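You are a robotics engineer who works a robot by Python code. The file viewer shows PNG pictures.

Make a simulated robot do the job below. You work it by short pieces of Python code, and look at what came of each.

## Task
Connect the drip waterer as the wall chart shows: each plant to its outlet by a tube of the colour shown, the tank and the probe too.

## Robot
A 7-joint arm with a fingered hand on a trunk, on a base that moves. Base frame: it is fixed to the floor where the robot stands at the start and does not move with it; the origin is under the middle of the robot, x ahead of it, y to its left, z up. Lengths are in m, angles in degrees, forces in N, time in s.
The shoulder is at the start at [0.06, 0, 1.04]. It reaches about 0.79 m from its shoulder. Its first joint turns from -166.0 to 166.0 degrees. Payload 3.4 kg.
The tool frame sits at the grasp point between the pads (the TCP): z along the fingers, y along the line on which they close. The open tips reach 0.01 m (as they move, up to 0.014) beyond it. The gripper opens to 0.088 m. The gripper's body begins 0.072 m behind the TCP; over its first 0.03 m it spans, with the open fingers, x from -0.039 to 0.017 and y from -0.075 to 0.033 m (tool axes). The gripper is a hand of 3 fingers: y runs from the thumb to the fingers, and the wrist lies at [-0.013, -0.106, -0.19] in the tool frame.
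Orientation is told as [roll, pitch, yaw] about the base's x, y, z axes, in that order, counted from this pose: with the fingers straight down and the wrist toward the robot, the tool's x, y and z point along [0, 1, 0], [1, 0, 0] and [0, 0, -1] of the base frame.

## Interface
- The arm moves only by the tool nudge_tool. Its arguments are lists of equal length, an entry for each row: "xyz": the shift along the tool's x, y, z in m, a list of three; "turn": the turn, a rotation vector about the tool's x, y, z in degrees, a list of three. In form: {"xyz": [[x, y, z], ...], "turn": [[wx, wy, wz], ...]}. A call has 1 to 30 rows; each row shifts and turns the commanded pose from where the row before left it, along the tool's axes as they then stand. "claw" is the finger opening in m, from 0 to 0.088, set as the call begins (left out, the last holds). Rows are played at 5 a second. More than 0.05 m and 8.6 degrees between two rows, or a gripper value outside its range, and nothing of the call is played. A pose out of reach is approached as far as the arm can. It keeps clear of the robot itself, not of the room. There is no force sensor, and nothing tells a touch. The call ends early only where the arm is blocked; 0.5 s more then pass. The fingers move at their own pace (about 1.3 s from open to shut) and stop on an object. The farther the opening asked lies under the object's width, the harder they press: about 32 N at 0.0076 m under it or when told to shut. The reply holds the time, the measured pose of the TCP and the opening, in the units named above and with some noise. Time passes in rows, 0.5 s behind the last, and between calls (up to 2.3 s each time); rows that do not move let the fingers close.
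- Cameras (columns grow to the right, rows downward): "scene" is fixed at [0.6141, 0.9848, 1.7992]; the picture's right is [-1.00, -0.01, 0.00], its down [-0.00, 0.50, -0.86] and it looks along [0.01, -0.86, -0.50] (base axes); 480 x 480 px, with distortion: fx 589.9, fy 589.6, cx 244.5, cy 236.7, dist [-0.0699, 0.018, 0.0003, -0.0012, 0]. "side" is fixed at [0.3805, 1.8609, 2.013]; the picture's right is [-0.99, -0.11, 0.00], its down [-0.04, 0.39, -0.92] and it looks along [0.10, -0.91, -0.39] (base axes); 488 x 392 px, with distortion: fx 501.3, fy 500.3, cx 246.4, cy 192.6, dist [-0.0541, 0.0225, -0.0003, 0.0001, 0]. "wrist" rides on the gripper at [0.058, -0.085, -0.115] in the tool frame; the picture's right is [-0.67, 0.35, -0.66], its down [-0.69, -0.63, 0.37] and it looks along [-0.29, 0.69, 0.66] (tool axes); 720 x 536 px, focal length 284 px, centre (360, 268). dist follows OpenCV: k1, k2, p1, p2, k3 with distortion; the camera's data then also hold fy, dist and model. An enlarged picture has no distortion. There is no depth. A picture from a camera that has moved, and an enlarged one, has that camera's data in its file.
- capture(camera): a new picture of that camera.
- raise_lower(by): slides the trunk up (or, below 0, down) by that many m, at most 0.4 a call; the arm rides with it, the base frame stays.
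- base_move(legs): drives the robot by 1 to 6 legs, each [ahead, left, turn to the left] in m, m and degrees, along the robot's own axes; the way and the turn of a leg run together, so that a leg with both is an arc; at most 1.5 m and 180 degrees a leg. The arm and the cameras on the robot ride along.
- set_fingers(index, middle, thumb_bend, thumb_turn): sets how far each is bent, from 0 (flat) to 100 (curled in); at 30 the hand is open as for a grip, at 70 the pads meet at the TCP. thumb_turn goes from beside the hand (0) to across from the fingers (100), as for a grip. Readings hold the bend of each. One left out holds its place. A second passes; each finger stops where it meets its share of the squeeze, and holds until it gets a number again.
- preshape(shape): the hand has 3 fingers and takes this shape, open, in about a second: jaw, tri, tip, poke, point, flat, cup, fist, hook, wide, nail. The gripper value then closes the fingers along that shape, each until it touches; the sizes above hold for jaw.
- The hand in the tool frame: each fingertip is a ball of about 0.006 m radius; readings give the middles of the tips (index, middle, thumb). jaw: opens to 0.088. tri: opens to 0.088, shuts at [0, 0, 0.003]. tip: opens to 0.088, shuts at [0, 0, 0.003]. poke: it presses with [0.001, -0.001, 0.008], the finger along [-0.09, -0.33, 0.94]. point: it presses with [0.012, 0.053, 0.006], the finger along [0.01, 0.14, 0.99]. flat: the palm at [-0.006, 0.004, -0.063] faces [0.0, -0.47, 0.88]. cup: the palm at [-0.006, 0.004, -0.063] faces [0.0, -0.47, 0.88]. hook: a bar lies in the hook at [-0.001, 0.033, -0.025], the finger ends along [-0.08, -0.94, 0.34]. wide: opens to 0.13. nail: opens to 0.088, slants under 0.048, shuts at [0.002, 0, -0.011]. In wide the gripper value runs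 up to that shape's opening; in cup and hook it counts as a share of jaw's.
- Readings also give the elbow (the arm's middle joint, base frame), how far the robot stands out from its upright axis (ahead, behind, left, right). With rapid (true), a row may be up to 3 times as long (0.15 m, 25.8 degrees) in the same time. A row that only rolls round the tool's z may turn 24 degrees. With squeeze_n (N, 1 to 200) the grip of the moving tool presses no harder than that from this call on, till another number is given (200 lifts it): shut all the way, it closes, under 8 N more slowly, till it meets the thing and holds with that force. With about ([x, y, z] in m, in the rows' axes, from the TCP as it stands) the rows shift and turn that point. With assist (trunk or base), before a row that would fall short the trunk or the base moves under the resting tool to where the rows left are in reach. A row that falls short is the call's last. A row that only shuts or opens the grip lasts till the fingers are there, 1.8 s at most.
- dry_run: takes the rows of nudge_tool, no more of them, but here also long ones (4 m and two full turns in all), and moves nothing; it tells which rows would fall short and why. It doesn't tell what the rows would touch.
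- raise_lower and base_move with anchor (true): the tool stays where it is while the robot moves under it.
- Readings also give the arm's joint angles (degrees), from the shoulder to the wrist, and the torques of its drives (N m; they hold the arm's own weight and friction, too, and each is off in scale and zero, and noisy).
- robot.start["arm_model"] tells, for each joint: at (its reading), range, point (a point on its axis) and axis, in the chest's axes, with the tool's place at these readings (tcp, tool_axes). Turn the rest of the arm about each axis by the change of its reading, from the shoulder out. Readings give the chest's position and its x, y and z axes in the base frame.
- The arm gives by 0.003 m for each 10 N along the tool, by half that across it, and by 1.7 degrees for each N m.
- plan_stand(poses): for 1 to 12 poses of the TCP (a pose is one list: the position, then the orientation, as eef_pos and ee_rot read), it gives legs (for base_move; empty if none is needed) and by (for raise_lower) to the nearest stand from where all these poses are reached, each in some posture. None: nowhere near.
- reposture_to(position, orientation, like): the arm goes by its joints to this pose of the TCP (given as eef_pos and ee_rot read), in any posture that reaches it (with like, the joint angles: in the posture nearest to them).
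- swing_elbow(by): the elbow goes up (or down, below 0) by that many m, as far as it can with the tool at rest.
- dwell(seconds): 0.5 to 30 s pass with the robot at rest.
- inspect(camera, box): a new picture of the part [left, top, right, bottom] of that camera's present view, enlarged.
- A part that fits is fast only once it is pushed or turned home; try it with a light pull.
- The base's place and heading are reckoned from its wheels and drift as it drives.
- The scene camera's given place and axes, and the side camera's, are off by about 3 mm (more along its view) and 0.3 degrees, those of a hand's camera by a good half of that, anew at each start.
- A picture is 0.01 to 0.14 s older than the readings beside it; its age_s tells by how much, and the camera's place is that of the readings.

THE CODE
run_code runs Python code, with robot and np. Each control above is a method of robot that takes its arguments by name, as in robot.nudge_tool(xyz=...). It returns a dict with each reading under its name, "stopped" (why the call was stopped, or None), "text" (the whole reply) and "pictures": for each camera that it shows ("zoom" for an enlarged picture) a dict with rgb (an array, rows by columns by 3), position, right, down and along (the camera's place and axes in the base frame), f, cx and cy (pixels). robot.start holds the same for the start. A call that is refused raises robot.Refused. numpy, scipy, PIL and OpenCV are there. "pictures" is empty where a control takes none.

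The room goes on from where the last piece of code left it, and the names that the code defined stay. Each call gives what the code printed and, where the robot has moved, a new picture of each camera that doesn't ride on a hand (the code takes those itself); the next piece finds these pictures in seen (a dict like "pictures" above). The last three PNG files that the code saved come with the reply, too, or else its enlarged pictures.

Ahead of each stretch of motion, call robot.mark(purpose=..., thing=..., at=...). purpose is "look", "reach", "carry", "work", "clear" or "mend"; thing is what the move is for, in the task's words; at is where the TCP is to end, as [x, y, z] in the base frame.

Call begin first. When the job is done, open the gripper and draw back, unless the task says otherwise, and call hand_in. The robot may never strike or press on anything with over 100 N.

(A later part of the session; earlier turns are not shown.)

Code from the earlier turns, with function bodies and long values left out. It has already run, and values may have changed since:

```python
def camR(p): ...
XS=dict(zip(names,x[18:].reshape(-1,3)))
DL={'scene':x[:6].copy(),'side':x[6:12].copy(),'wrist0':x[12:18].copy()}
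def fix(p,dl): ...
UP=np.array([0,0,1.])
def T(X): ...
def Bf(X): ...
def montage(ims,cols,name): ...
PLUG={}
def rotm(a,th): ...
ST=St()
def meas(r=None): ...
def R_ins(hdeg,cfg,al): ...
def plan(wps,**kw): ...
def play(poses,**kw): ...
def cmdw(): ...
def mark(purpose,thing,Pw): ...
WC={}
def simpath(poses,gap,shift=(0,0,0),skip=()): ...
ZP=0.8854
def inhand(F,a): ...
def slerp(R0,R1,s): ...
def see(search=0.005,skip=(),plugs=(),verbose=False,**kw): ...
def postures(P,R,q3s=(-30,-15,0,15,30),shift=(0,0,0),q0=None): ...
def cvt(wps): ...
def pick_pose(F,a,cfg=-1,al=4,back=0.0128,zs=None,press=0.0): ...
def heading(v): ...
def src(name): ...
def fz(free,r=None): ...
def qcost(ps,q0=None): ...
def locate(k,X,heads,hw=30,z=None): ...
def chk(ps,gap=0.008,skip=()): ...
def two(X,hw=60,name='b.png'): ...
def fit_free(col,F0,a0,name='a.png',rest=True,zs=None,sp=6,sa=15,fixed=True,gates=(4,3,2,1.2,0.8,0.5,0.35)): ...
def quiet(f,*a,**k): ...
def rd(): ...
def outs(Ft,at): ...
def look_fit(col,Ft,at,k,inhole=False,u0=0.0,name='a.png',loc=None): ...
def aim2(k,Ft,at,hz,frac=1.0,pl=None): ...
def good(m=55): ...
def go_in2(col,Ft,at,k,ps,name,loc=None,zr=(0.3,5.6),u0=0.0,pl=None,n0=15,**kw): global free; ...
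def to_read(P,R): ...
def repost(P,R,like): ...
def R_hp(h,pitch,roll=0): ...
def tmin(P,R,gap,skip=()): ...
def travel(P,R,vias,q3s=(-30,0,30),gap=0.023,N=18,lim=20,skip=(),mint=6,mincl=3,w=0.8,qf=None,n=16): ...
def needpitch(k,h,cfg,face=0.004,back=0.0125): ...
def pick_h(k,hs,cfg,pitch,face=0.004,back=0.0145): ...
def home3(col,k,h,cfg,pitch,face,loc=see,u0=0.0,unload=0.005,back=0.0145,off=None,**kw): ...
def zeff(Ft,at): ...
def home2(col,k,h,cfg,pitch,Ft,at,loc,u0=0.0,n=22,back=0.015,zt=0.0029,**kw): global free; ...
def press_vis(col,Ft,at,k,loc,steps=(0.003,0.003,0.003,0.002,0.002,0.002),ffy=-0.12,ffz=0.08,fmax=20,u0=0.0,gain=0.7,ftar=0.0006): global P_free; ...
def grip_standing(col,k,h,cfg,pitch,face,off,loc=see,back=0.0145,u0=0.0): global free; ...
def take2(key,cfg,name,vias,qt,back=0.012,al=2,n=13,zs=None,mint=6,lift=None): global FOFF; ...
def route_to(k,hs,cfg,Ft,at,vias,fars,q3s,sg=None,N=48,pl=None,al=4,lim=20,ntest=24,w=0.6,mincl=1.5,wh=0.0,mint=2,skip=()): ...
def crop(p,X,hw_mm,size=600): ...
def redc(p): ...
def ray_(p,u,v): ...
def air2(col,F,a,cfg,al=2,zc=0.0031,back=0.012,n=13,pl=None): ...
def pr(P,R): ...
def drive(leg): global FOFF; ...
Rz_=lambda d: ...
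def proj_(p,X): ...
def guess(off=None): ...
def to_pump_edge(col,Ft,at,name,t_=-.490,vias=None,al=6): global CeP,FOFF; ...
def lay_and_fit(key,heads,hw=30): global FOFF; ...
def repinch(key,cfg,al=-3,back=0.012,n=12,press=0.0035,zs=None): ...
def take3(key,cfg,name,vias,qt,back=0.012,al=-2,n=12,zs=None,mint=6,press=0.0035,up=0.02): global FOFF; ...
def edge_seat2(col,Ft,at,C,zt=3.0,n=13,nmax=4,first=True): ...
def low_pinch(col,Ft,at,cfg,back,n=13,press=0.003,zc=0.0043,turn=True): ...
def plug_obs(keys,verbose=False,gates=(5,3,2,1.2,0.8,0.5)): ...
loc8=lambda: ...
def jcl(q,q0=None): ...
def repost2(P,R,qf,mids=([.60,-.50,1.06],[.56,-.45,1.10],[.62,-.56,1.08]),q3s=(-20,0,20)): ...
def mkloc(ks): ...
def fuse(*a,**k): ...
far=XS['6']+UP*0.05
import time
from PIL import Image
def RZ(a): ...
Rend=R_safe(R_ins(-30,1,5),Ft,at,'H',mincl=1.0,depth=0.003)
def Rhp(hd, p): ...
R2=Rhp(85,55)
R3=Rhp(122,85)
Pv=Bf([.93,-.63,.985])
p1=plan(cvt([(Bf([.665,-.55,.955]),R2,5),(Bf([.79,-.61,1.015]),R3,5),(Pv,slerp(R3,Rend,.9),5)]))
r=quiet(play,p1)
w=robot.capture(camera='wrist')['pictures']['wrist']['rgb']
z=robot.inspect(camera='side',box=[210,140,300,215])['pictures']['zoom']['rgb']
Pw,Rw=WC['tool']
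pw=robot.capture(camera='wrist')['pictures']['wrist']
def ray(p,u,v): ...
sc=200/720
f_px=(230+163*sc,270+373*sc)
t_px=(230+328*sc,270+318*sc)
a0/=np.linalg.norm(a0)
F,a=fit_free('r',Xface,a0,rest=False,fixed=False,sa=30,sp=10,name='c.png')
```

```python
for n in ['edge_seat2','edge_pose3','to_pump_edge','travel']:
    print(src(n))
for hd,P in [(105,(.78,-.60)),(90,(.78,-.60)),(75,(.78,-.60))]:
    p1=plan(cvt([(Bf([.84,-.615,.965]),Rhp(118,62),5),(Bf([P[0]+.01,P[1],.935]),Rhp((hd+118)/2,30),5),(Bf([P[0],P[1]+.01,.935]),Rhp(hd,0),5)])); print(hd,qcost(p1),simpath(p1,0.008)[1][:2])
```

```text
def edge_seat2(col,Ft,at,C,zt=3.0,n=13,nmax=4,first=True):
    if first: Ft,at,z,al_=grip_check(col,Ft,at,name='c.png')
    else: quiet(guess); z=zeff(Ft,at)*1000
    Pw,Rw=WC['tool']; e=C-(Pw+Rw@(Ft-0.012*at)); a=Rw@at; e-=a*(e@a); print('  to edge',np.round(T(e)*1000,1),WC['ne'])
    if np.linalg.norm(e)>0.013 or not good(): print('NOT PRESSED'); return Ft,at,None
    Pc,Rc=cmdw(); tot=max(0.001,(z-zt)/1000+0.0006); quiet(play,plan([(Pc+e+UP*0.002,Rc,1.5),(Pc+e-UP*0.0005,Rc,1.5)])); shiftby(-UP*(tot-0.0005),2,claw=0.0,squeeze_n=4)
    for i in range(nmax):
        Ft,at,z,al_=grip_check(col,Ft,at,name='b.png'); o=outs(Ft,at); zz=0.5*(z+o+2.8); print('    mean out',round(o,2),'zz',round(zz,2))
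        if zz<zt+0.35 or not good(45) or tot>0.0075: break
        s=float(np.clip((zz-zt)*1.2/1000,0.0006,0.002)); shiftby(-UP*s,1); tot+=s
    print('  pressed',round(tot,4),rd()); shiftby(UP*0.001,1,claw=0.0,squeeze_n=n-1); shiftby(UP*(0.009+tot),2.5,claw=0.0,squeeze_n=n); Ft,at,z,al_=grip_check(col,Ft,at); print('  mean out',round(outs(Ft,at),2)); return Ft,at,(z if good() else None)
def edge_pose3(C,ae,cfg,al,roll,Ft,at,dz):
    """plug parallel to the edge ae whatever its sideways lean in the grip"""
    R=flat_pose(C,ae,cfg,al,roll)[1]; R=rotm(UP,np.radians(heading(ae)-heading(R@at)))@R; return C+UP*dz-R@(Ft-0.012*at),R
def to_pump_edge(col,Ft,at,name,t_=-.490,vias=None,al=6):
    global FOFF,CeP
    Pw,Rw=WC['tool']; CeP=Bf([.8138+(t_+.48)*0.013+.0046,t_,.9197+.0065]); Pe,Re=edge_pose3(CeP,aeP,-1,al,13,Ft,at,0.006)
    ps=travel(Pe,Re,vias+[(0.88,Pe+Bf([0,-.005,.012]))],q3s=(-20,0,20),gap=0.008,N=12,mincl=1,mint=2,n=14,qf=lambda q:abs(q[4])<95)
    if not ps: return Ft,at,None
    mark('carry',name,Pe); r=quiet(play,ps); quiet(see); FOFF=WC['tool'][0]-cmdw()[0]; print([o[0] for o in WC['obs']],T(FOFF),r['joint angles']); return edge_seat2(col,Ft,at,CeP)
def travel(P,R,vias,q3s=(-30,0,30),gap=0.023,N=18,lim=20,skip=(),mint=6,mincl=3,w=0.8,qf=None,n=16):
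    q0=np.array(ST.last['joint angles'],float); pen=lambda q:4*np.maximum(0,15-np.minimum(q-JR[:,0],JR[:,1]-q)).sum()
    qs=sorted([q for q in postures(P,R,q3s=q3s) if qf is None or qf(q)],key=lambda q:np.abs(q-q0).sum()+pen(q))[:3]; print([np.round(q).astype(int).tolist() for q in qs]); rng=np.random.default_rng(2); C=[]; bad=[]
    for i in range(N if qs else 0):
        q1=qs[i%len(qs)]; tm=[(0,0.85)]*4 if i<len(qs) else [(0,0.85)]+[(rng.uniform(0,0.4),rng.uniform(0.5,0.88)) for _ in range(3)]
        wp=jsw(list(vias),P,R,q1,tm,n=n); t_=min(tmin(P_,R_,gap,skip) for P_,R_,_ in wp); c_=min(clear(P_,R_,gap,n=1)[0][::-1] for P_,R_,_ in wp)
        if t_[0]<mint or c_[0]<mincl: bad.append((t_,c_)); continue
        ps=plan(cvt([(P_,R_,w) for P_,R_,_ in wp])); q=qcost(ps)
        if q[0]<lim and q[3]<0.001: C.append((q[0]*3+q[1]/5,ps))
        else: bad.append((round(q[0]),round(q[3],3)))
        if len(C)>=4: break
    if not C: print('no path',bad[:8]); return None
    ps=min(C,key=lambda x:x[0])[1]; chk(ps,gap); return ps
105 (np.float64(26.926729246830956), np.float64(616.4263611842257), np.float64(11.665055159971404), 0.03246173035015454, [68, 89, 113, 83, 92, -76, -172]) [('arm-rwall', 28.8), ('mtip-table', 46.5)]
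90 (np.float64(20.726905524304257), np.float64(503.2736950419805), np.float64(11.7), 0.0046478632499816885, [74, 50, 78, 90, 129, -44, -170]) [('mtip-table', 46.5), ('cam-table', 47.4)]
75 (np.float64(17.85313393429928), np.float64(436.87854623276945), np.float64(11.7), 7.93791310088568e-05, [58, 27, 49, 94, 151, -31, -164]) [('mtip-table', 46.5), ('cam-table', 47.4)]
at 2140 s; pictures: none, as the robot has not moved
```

```python
Pg=Bf([.77,-.60,.945]); Rg=Rhp(100,0)
print([np.round(q).astype(int).tolist() for q in postures(Pg,Rg,q3s=(-20,0,20,40,70))])
p1=travel(Pg,Rg,[(0.35,Bf([.84,-.615,.958])),(0.7,Bf([.79,-.605,.94]))],q3s=(0,20,40),gap=0.008,N=12,mint=2,qf=lambda q:abs(q[4])<95)
if p1:
    for p in p1[::2]: print(np.round(T(p[0]),3), 'x',np.round(T(p[1][:,0]),2), 'z',np.round(T(p[1][:,2]),2))
```

```text
[[26, 24, 0, 85, 35, 46, -55], [42, 26, 20, 86, 23, 43, -48], [56, 29, 40, 86, 8, 42, -39], [11, 26, -20, 85, 46, 50, -61], [73, 44, 70, 86, -27, 44, -17], [26, 24, 0, 86, -145, -46, 125], [11, 26, -20, 86, -134, -50, 119], [42, 26, 20, 85, -157, -43, 132]]
[[56, 29, 40, 86, 8, 42, -39], [42, 26, 20, 86, 23, 43, -48], [26, 24, 0, 85, 35, 46, -55]]
qcost (np.float64(7.619881792959973), np.float64(312.12609570540457), np.float64(0.5792736070955223), 9.297101148753506e-05, [46, 26, 27, 86, 18, 42, -46])
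sim (17, [('cam-table', 50.5), ('itip-ledge', 51.2), ('mtip-table', 52.7), ('index-ledge', 53.1), ('mid-table', 57.9)], [46, 26, 27, 86, 18, 42, -46], 0.0001)
tubes {'g3': ('index', 300.7), 'y1': ('index', 224.9), 'g1': ('index', 314.9), 'b1': ('cam', 244.2), 'y2': ('mid', 138.1), 'r2': ('index', 145.9), 'g2': ('mid', 62.3)}
[ 0.904 -0.616  0.982] x [-0.14  0.07 -0.99] z [ 0.83 -0.54 -0.16]
[ 0.861 -0.609  0.97 ] x [-0.36  0.18 -0.92] z [ 0.76 -0.51 -0.4 ]
[ 0.83  -0.603  0.96 ] x [-0.49  0.35 -0.8 ] z [ 0.62 -0.5  -0.6 ]
[ 0.808 -0.599  0.952] x [-0.53  0.55 -0.65] z [ 0.47 -0.45 -0.76]
[ 0.792 -0.596  0.945] x [-0.5   0.72 -0.47] z [ 0.32 -0.35 -0.88]
[ 0.78  -0.593  0.941] x [-0.43  0.86 -0.28] z [ 0.19 -0.22 -0.96]
[ 0.77  -0.591  0.941] x [-0.31  0.95 -0.08] z [ 0.08 -0.06 -0.99]
[ 0.761 -0.588  0.942] x [-0.18  0.98  0.08] z [ 0.    0.08 -1.  ]
[ 0.756 -0.587  0.945] x [-0.18  0.98  0.06] z [-0.    0.06 -1.  ]
at 2140 s; pictures: none, as the robot has not moved
```

```python
mark('mend','red plug for plant H',Pg)
r=quiet(play,p1,claw=0.008,squeeze_n=8); print(r['stopped'],r['joint angles']); quiet(guess)
two(Bf([.8,-.62,.89]),60,'b.png')
w=robot.capture(camera='wrist')['pictures']['wrist']['rgb']; Image.fromarray(w).save('a.png')
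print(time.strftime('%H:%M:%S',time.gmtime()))
```

```text
None [46.0, 26.5, 26.4, 85.2, 18.3, 42.7, -45.7]
Traceback (most recent call last):
  File "code837", line 3, in <module>
    two(Bf([.8,-.62,.89]),60,'b.png')
    ~~~^^^^^^^^^^^^^^^^^^^^^^^^^^^^^^
  File "code492", line 7, in two
    ps_=scene_at(X,hw); pd_=side_at(X,int(hw*0.66))
TypeError: 'float' object is not callable
at 2144 s; pictures: scene, side
```

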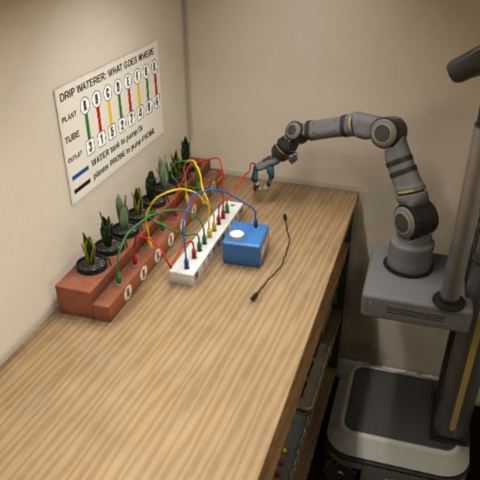

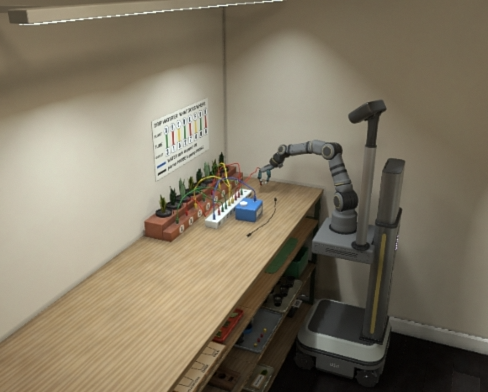

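```python
import linecache,re,gc,types
c=[o for o in gc.get_objects() if isinstance(o,types.FunctionType) and o.__name__=='sc']; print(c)
print(src('scene_at'))
hits=[]
for k,v in list(linecache.cache.items()):
    if str(k).startswith('code') and len(v)>2:
        for i,l in enumerate(v[2]):
            if re.match(r'(def sc\(|sc ?= ?lambda|def (ray|RZ|Rhp|R1|R2|R3|c|z|s|w)\()',l): hits.append((k,i,''.join(v[2][i:i+4])[:600]))
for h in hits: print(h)
```

```text
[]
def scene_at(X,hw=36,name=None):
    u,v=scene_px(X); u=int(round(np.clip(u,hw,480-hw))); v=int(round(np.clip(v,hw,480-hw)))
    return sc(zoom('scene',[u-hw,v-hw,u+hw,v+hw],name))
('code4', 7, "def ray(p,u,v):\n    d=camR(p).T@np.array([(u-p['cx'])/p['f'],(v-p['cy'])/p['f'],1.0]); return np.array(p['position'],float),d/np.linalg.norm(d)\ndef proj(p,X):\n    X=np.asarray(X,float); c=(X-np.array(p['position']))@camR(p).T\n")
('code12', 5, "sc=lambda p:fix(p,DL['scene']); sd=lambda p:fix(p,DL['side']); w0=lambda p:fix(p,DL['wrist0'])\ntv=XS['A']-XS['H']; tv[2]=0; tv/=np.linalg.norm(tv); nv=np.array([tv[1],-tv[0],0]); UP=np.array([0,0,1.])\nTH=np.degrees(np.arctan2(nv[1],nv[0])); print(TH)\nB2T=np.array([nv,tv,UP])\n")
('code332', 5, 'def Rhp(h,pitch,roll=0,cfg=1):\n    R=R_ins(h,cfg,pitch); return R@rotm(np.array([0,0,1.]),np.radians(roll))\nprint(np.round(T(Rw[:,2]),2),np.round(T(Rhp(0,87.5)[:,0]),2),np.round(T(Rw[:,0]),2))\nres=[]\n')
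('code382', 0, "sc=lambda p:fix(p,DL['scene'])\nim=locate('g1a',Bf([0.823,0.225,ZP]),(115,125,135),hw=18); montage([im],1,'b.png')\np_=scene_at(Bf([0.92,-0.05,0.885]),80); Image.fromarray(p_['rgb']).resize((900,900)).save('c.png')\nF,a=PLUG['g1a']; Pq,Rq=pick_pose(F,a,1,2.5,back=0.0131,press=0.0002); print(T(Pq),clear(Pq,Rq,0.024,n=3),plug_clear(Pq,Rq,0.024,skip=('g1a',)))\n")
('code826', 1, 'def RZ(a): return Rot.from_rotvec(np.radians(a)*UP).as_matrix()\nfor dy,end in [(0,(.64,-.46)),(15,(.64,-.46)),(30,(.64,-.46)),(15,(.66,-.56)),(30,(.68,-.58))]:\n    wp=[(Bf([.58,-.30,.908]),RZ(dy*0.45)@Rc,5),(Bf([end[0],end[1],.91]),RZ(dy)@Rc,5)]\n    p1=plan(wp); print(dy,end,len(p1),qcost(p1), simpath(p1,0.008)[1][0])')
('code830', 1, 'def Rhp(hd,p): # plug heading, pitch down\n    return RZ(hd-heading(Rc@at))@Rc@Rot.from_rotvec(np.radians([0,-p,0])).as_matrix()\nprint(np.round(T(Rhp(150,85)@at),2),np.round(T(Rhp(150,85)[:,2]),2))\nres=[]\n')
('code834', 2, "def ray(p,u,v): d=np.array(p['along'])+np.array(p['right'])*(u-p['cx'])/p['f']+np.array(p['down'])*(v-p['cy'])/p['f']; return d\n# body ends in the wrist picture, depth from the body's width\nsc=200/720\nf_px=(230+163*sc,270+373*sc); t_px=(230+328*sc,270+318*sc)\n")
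at 2144 s; pictures: none, as the robot has not moved
```

```python
sc=lambda p:fix(p,DL['scene'])
def ray(p,u,v):
    d=camR(p).T@np.array([(u-p['cx'])/p['f'],(v-p['cy'])/p['f'],1.0]); return np.array(p['position'],float),d/np.linalg.norm(d)
def Rhp(h,pitch,roll=0,cfg=1):
    R=R_ins(h,cfg,pitch); return R@rotm(np.array([0,0,1.]),np.radians(roll))
def lost():
    nms=set()
    for k_,v_ in list(linecache.cache.items()):
        if str(k_).startswith('code') and len(v_)>2:
            for l_ in v_[2]:
                m_=re.match(r'def (\w+)\(',l_) or re.match(r'(\w+) ?= ?lambda',l_)
                if m_: nms.add(m_.group(1))
    return [n_ for n_ in nms if not callable(globals().get(n_))]
print(lost())
two(Bf([.79,-.6,.93]),60,'b.png')
Image.fromarray(robot.capture(camera='wrist')['pictures']['wrist']['rgb']).save('a.png')
```

```text
['q', 'tl', 'views', 'res', 'ex']
at 2145 s; pictures: b.png, a.png
```

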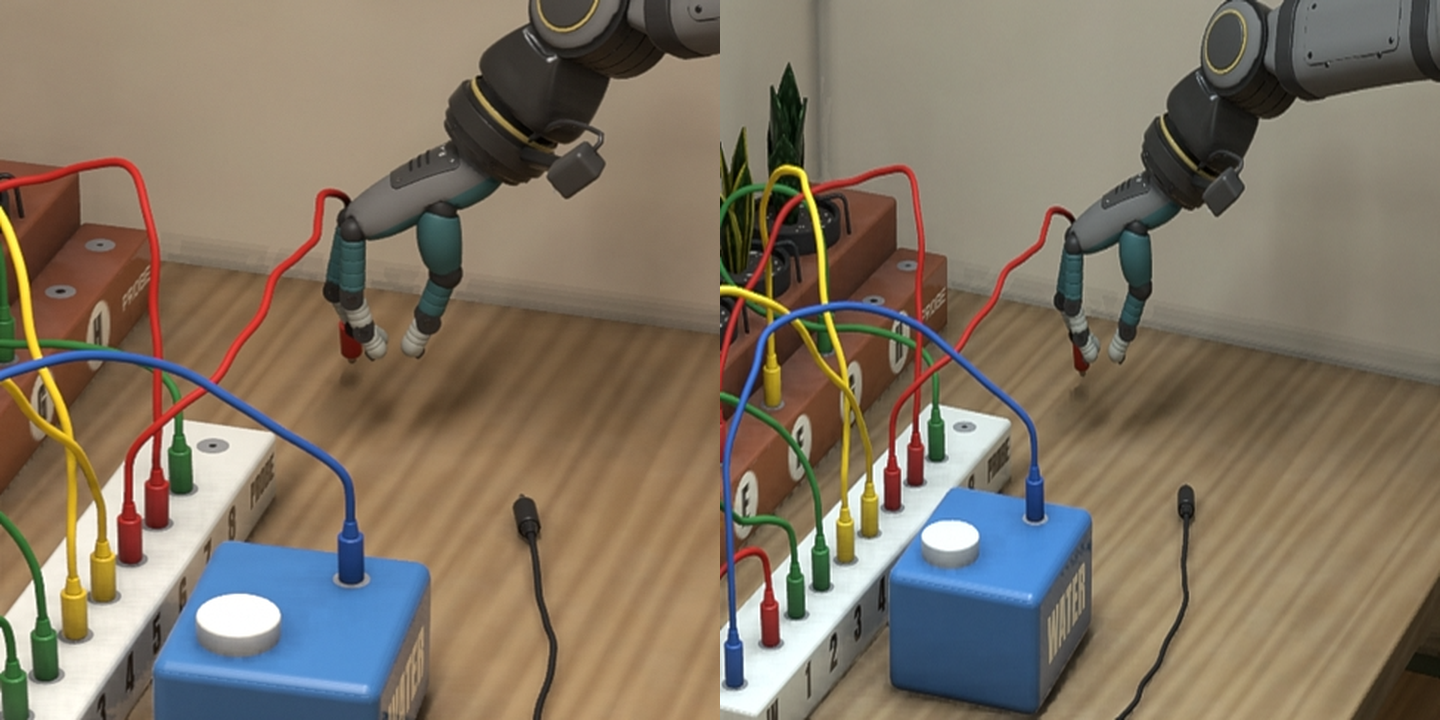

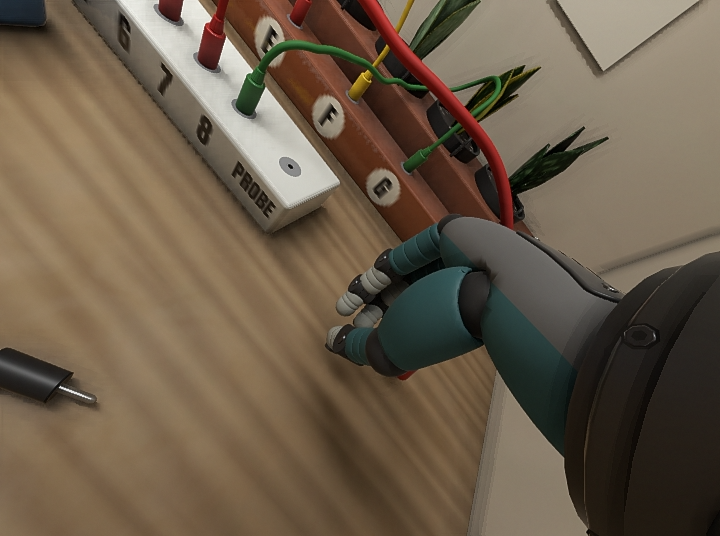

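```python
Pc,Rc=cmdw(); print(np.round(T(Pc),3))
Ra=Rc@rotm(np.array([1.,0,0]),np.radians(14)); Rb=Rc@rotm(np.array([1.,0,0]),np.radians(24)); print(np.round(T(Rb[:,2]),2))
if T(Rb[:,2])[0]>0: Ra=Rc@rotm(np.array([1.,0,0]),np.radians(-14)); Rb=Rc@rotm(np.array([1.,0,0]),np.radians(-24))
p1=plan([(Pc+Bf([-.005,.012,-.035]),Ra,4),(Pc+Bf([-.05,.01,-.035]),Rb,4)]); chk(p1,0.008)
r=quiet(play,p1); print(r['stopped'],r['joint angles']); quiet(guess)
two(Bf([.77,-.58,.91]),60,'b.png')
Image.fromarray(robot.capture(camera='wrist')['pictures']['wrist']['rgb']).save('a.png')
```

```text
[ 0.771 -0.597  0.945]
[-0.4  -0.02 -0.92]
qcost (np.float64(3.301041287259478), np.float64(92.9494138116549), np.float64(42.7), 2.3181780048752266e-05, [33, 31, 17, 79, 1, 62, -31])
sim (10, [('mtip-table', 17.6), ('mid-table', 18.3), ('index-pump', 48.1), ('mid-pump', 61.6), ('itip-pump', 64.6)], [33, 31, 17, 79, 1, 62, -31], 0.0)
tubes {'g3': ('index', 316.6), 'y1': ('index', 240.4), 'g1': ('index', 348.3), 'b1': ('cam', 224.0), 'y2': ('index', 206.4), 'r2': ('index', 163.1), 'g2': ('index', 124.3)}
None [33.1, 30.6, 16.8, 79.0, 1.5, 61.6, -30.6]
at 2147 s; pictures: scene, side, b.png, a.png
```

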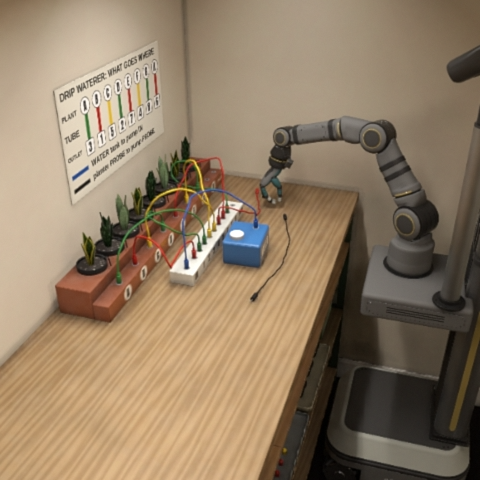

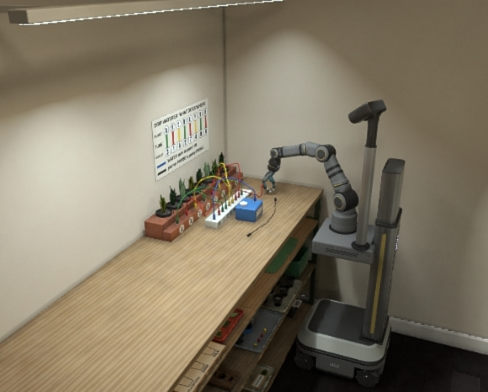

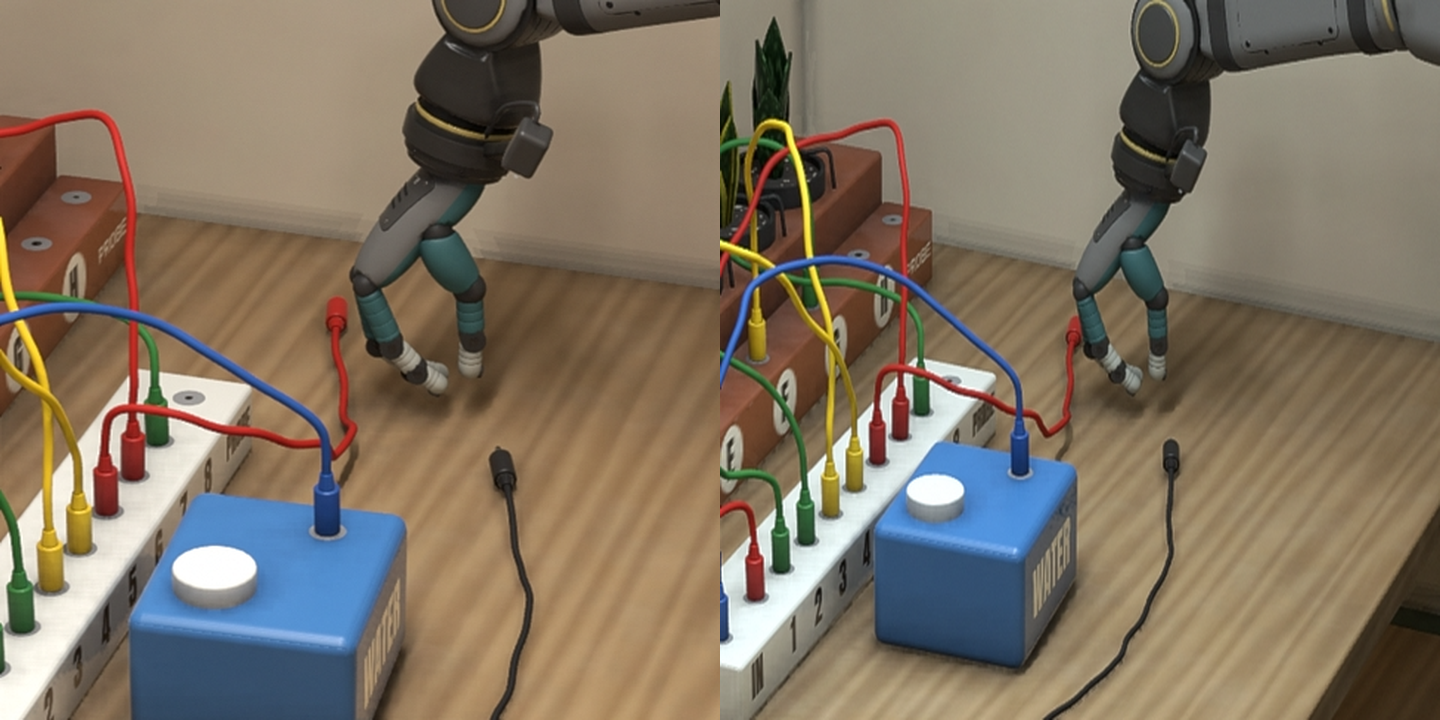

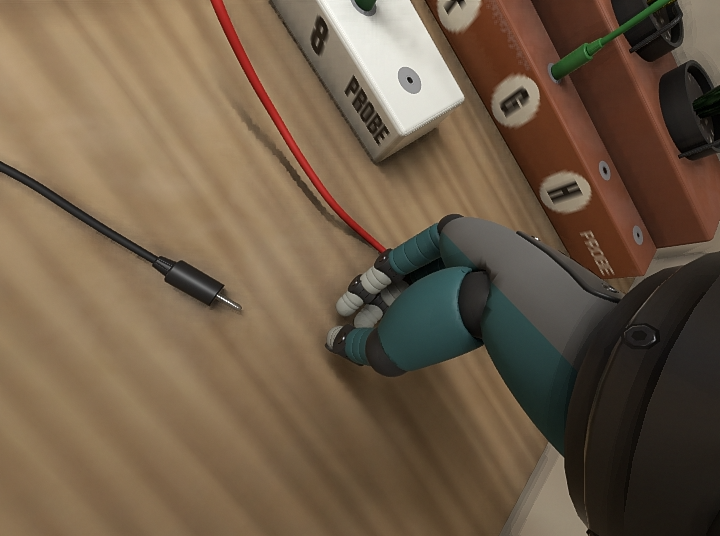

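```python
im=locate('r3a',Bf([.80,-.655,ZP]),(-55,-65,-75,-85),hw=22); F,a=PLUG['r3a']; print(np.round(T(F),4),heading(a)); montage([im],1,'a.png')
Pk,Rk=pick_pose(F,a,cfg=-1,al=-3,back=0.012); Pc,Rc=cmdw()
p1=plan([(Pc+Bf([.01,-.01,.015]),slerp(Rc,Rk,.3),2),(Pk+UP*.035,slerp(Rc,Rk,.9),3),(Pk+UP*.016,Rk,2)]); chk(p1,0.022)
```

```text
r3a [ 0.815  -0.6966  0.8852] yaw -75.8 pitch -0.8 [115] 13.1
[ 0.815  -0.6966  0.8852] -75.75798046043941
qcost (np.float64(10.43723634672596), np.float64(117.68835471834193), np.float64(53.14938042793676), 5.409823731917131e-05, [44, 49, 23, 56, 13, 53, -52])
sim (9, [('wrist-rwall', -17.5), ('flange-rwall', 0.7), ('arm-rwall', 6.9), ('mtip-table', 17.3), ('mid-table', 20.3)], [44, 49, 23, 56, 13, 53, -52], 0.0001)
tubes {'g3': ('index', 324.7), 'y1': ('index', 249.9), 'g1': ('index', 367.7), 'b1': ('cam', 229.7), 'y2': ('index', 236.0), 'r2': ('index', 175.6), 'g2': ('index', 140.0)}
at 2147 s; pictures: a.png
```

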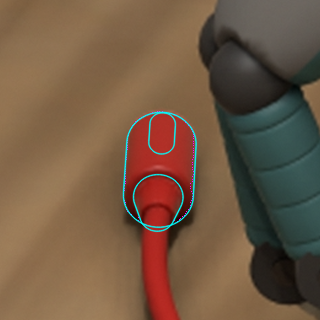

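```python
a8=RZ(-7)@a; Pk,Rk=pick_pose(F-0.012*a+0.012*a8,a8,cfg=-1,al=1,back=0.012); Pc,Rc=cmdw()
p1=plan([(Pc+Bf([.01,-.01,.015]),slerp(Rc,Rk,.3),2),(Pk+UP*.035+Bf([0,.01,0]),slerp(Rc,Rk,.9),3),(Pk+UP*.016,Rk,2)]); cl_=simpath(p1,0.022)[1]; print(cl_[:3])
if cl_[0][1]>4:
    mark('reach','red plug for plant H',Pk); r=quiet(play,p1,claw=0.022,squeeze_n=20); print(r['stopped'],r['joint angles']); quiet(see)
    F,a=fit_free('r',F,a,name='c.png'); PLUG['r3a']=(F,a); FOFF=WC['tool'][0]-cmdw()[0]; Ft,at=inhand(F,a); print(np.round(Ft*1000,1),np.round(at,3),np.round(T(FOFF)*1000,1),[o[0] for o in WC['obs']])
```

```text
[('wrist-rwall', 8.6), ('mtip-table', 17.3), ('mid-table', 20.3)]
None [41.4, 44.5, 19.7, 62.5, 9.6, 46.2, -43.5]
[ 0.815  -0.6961  0.886 ] head -75.8 slope 0.2 [130, 112] 13.6 [0.05 0.1  0.08 0.35 0.39]
[-9.7  3.4 18.9] [-0.993  0.12   0.008] [-1.  -3.7 -1. ] ['H', 'PP']
at 2149 s; pictures: scene, side, c.png
```

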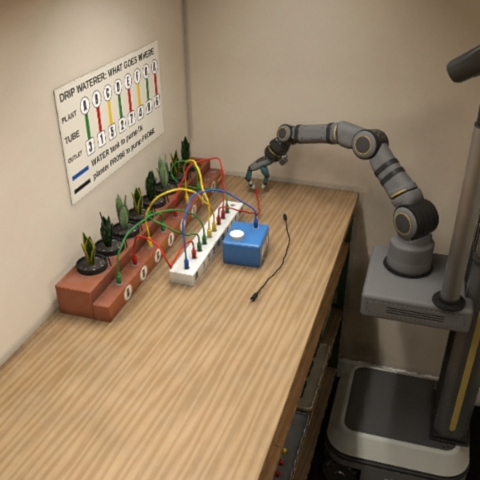

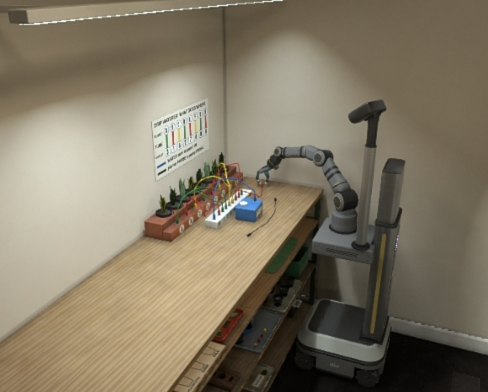

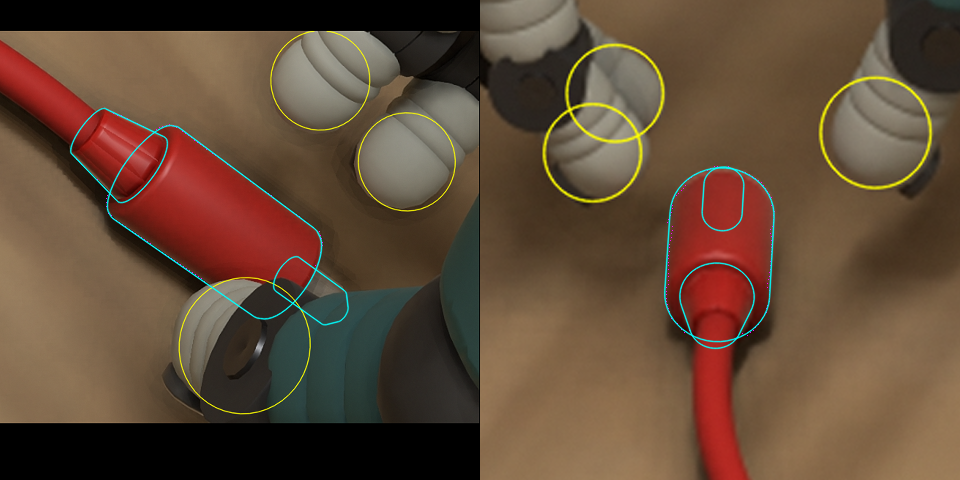

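```python
Ft,at,z_,al_=low_pinch('r',Ft,at,-1,0.012,n=12,press=0.004,turn=False); print(ST.last['fingertips'],'mean out',round(outs(Ft,at),2))
```

```text
down [ 0.8145 -0.6794  0.8905] 4.0 -0.8 None
  t 2155.2 z 6.31 al 2.6 ay 0.04 face x -15.4 out [2.5 3.8 4.5] n [47, 43] gap 0.0076
[[0.0041, 0.0082, 0.0036], [-0.0096, 0.0078, 0.0029], [0.0, -0.0118, 0.0018]] mean out 3.79
at 2155 s; pictures: scene, side, a.png
```

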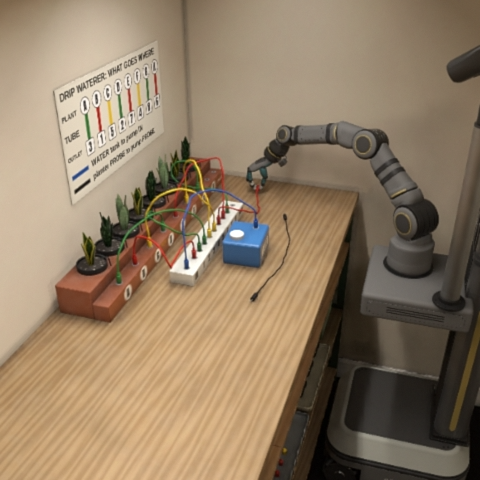

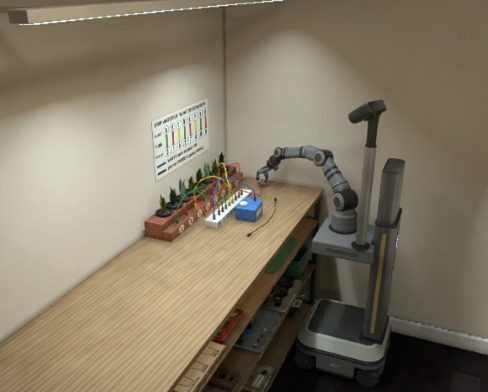

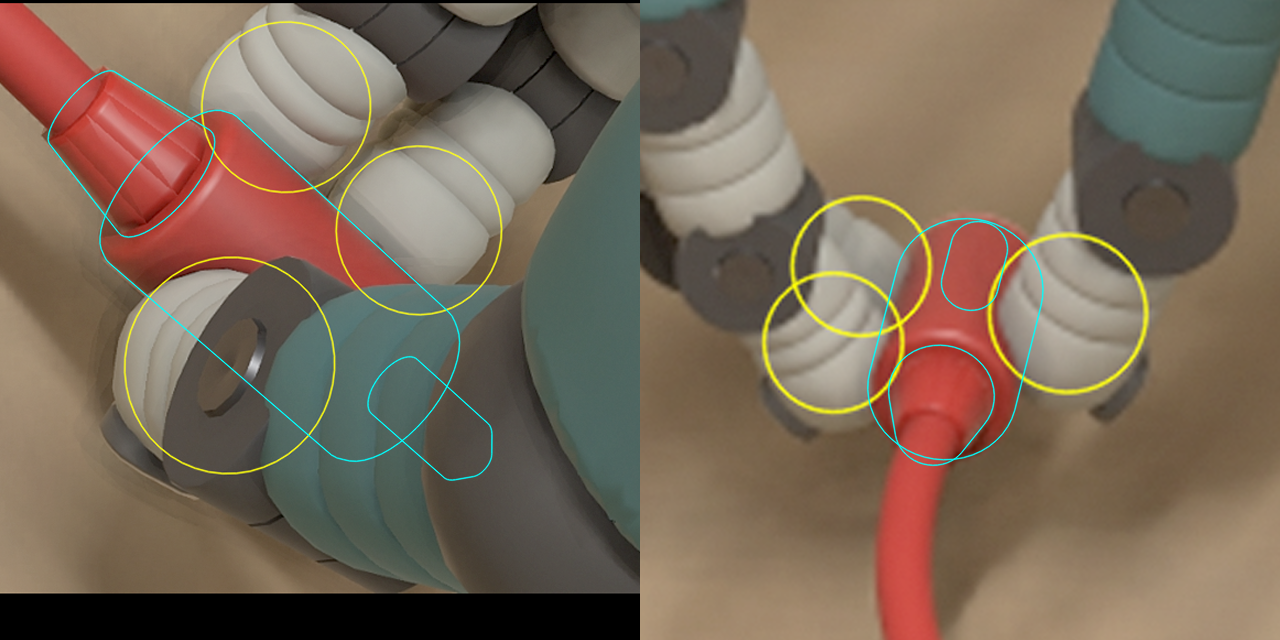

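```python
Ft,at,z_=to_pump_edge('r',Ft,at,'red plug for plant H',t_=-.497,vias=[(0.35,Bf([.805,-.62,.915])),(0.68,Bf([.805,-.545,.94]))])
```

```text
[[-13, 19, -20, 101, 12, 11, -13], [4, 18, 0, 101, -16, 11, 11], [22, 19, 20, 101, -40, 14, 30]]
qcost (np.float64(5.4017135753235745), np.float64(241.94310755406045), np.float64(11.137234992885148), 8.390200782480857e-05, [0, 18, -4, 101, -14, 11, 10])
sim (13, [('ttip-pump', 6.9), ('itip-pump', 12.0), ('mtip-pump', 13.1), ('thumb-pump', 14.8), ('mtip-table', 17.3)], [0, 18, -4, 101, -14, 11, 10], 0.0001)
tubes {'g3': ('cam', 203.7), 'y1': ('index', 141.8), 'g1': ('cam', 239.8), 'b1': ('cam', 86.7), 'y2': ('mid', 128.9), 'r2': ('index', 60.1), 'g2': ('index', 23.3)}
[] [-0.0017 -0.0004 -0.0008] [0.0, 18.4, -4.3, 100.3, -13.3, 11.5, 9.3]
  t 2158.5 z 6.01 al 2.5 ay 0.09 face x -15.8 out [1.9 3.5 4.2] n [41, 26] gap 0.0075
  to edge [ 0.2 -0.6 -7.5] [41, 26]
  t 2161.2 z 3.85 al 13.1 ay 0.13 face x -14.5 out [-1.6  2.5  1.2] n [67, 43] gap 0.0092
    mean out 0.79 zz 3.72
  t 2162.1 z 3.77 al 13.5 ay 0.14 face x -14.6 out [-1.8  2.4  1.1] n [67, 44] gap 0.0091
    mean out 0.72 zz 3.64
  t 2162.8 z 3.04 al 4.2 ay 0.02 face x -16.3 out [-1.4  0.2  0.4] n [68, 27] gap 0.009
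    mean out -0.09 zz 2.88
  pressed 0.0052 [ 0.8199 -0.4893  0.929 ]
  t 2165.5 z 3.57 al 9.9 ay 0.07 face x -15.5 out [-0.8  1.7  1.5] n [57, 33] gap 0.0076
  mean out 0.96
at 2166 s; pictures: scene, side, c.png, b.png, a.png
```

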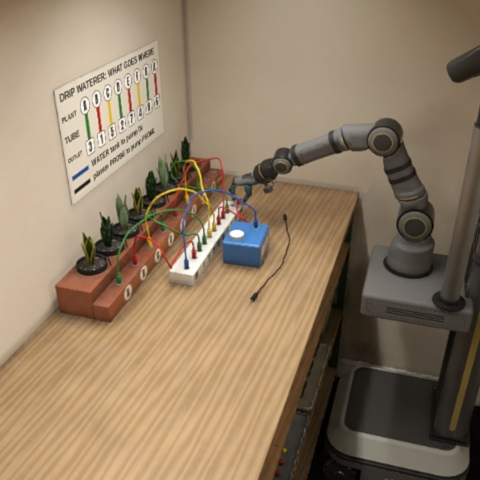

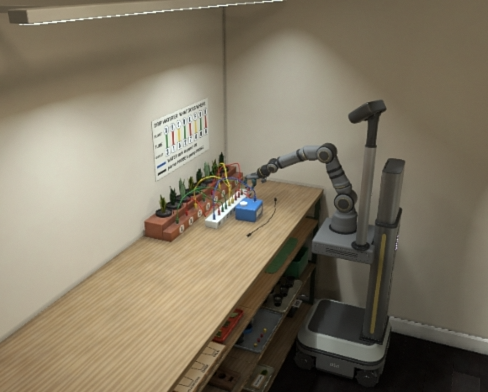

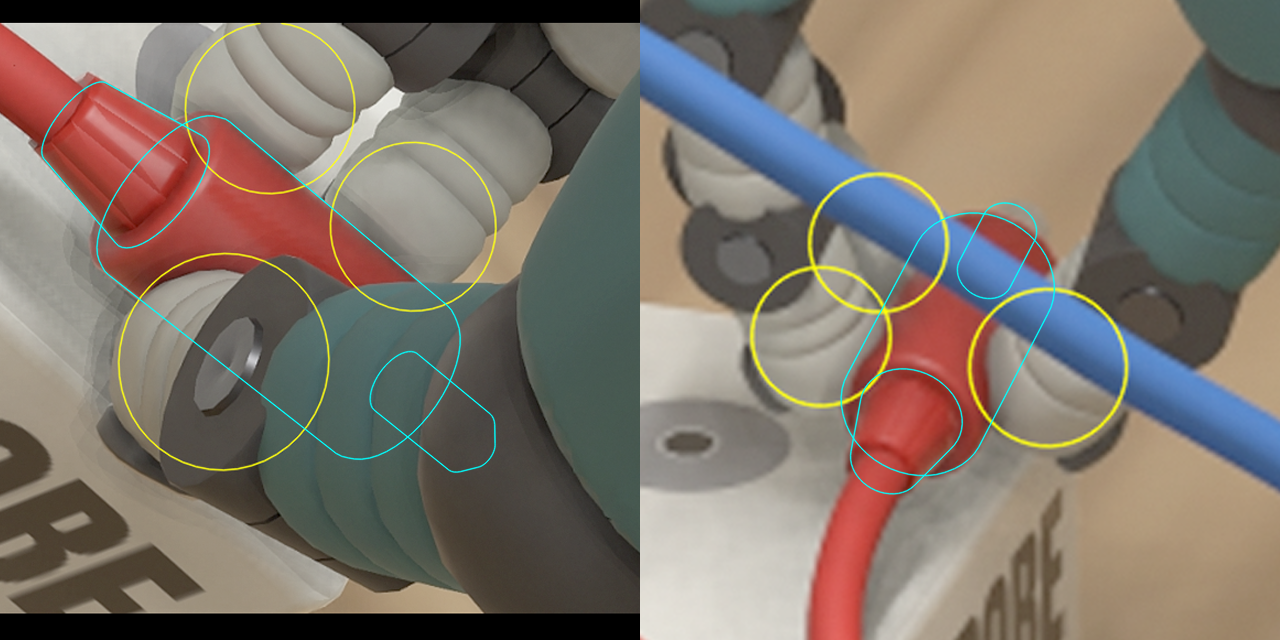

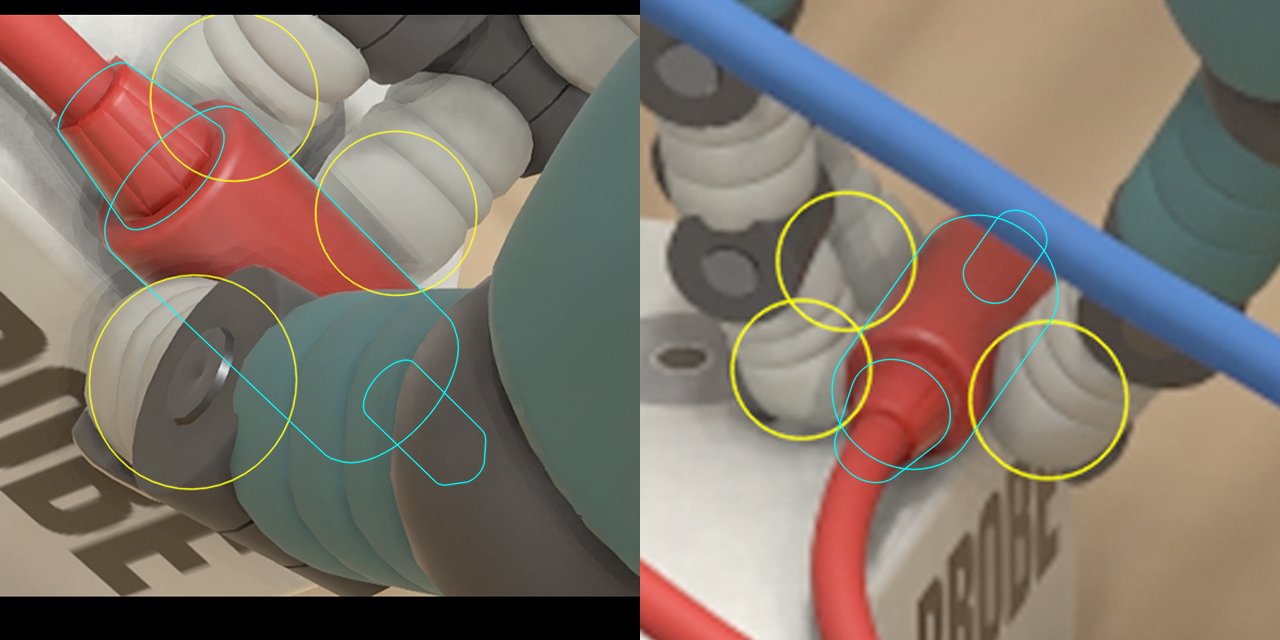

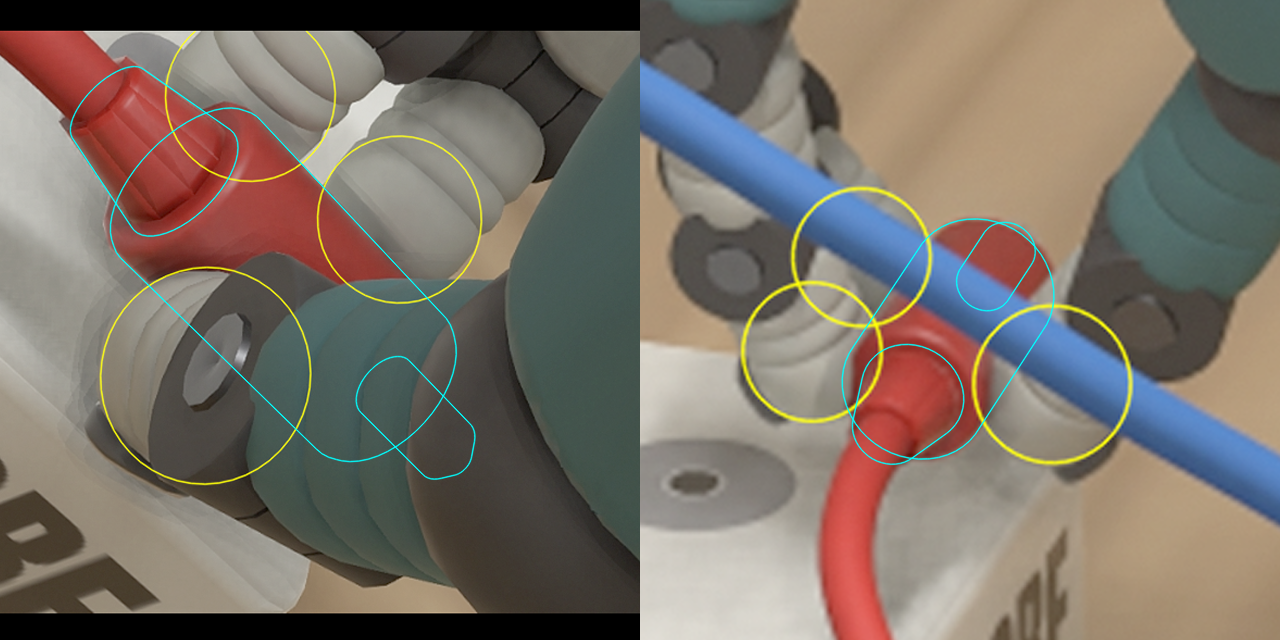

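```python
quiet(guess)
vias=[(0.25,Bf([.815,-.535,.975])),(0.55,Bf([.86,-.60,1.0])),(0.85,Bf([.955,-.637,.98]))]
ps=route_to('H',[15,22],-1,Ft,at,vias,[Bf([.76,-.42,.92]),far,far],q3s=(-20,0,20),al=9,N=20,ntest=8)
```

```text
[(22, [19, 54, 0, 64, -12, -19, 98]), (22, [30, 56, 20, 64, -2, -18, 72]), (15, [16, 53, 0, 66, 17, -20, 72]), (15, [28, 55, 20, 66, 23, -23, 51]), (15, [4, 55, -20, 66, 8, -18, 96]), (22, [7, 56, -20, 64, -19, -21, 121])]
h 15 cost 0.77 rot 110 6.9 s end clear [('mid-ledge', 3.1), ('mtip-ledge', 4.4), ('itip-box', 13.1)] tilt [-0. -0.]
plug [(-89, 3), (-90, 4), (-91, 4), (-92, 5), (-93, 5), (-99, 16), (-104, 30), (-108, 45), (-111, 61), (-112, 76), (-116, 87), (-176, 90)]
out [ 0.2   0.21  0.22  0.22  0.21  0.25  0.26  0.23  0.15  0.02 -0.1  -0.15]
qcost (np.float64(4.26822826749941), np.float64(271.9814461556037), np.float64(0.12665336200840793), 8.293018805211641e-05, [29, 56, 23, 65, 23, -23, 48])
sim (21, [('itip-box', 11.5), ('itip-pots', 12.4), ('mtip-box', 13.7), ('mid-ledge', 13.9), ('ttip-pump', 14.8)], [29, 56, 23, 65, 23, -23, 48], 0.0001)
tubes {'g3': ('cam', 211.1), 'y1': ('index', 149.9), 'g1': ('cam', 247.6), 'b1': ('cam', 94.8), 'y2': ('index', 134.0), 'r2': ('index', 67.0), 'g2': ('index', 30.7)}
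at 2166 s; pictures: none, as the robot has not moved
```

```python
WC['sa']=10
Ft,at,fc=go_in2('r',Ft,at,'H',ps,'red plug into plant H',loc=see,n0=13,nmax=14,ftar=.0054); print(fc)
```

```text
tip [4.45 1.92 5.05] tilt [11.   5.9] Mt [-2.4 -1.9  5.4] al 21.7 [62, 109] 11.4 t-c [-2.5 -0.5 -2.2] gap 0.0059
  tip [6.58 1.58 5.16] tilt [16.2  5.2] Mt [-2.5 -1.7  6. ] al 26.8 [59, 115] 9.8 t-c [-2.7 -0.6 -2.3] gap 0.0059
HALT
None
at 2172 s; pictures: scene, side, a.png
```

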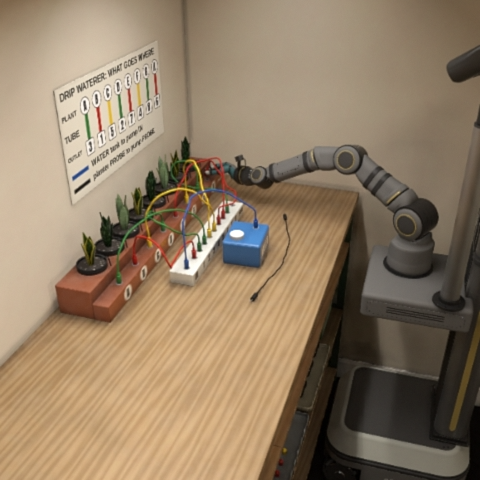

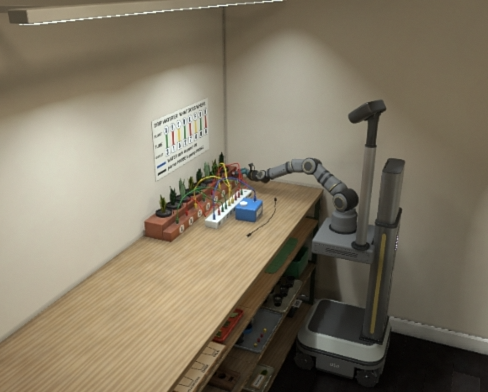

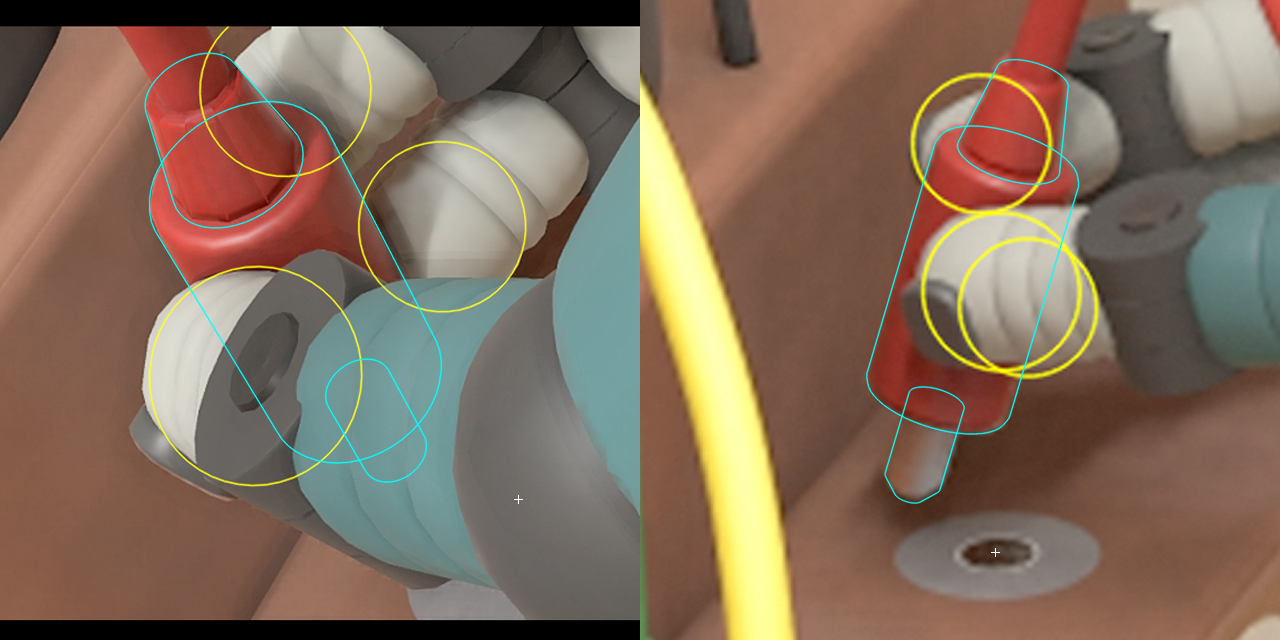

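```python
mark('work','red plug into plant H',XS['H']+UP*0.018); P2,R2=aim2('H',Ft,at,0.002); print(np.round(T(R2[:,2]),2))
r=quiet(play,plan([(P2,R2,2)])); free=np.array(r['joint torques'])
Ft,at,e=look_fit('r',Ft,at,'H',loc=see)
if good(50) and np.linalg.norm(e[:2])<0.004 and ST.last['finger_gap']>0.003:
    Pc,Rc=cmdw(); r=quiet(play,plan([(Pc-e+UP*0.0006,Rc,1.5),(Pc-e-UP*0.003,Rc,1.5)])); print('  mouth',rd(),fz(free))
    Ft,at,e=look_fit('r',Ft,at,'H',loc=see)
print(src('push2'))
```

```text
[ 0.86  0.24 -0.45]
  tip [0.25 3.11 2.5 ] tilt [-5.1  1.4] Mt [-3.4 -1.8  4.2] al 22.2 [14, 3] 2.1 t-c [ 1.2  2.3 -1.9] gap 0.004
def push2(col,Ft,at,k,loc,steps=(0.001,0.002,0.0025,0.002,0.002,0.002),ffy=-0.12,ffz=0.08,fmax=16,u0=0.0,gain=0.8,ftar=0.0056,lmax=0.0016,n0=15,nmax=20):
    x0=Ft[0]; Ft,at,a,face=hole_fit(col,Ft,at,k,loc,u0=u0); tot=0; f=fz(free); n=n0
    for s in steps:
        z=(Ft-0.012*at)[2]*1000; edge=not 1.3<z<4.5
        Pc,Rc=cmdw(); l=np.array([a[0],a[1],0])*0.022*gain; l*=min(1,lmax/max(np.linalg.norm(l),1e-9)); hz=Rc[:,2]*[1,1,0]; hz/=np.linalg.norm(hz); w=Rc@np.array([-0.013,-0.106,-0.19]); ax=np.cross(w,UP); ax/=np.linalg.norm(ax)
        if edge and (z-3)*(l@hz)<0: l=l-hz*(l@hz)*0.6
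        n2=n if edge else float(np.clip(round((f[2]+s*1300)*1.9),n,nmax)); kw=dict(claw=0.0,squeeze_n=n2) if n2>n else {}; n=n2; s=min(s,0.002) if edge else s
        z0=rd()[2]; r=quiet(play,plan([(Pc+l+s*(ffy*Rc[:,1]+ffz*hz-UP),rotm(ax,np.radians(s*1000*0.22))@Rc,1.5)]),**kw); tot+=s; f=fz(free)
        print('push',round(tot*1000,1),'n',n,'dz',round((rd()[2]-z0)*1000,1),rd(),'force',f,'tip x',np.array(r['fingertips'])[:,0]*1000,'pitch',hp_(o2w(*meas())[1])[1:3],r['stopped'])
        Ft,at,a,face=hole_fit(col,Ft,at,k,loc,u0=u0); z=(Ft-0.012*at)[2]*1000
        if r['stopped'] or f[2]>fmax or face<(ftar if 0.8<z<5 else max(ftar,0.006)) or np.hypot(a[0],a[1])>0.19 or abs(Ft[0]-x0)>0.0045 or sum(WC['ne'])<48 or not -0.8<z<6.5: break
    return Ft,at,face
at 2174 s; pictures: scene, side, a.png
```

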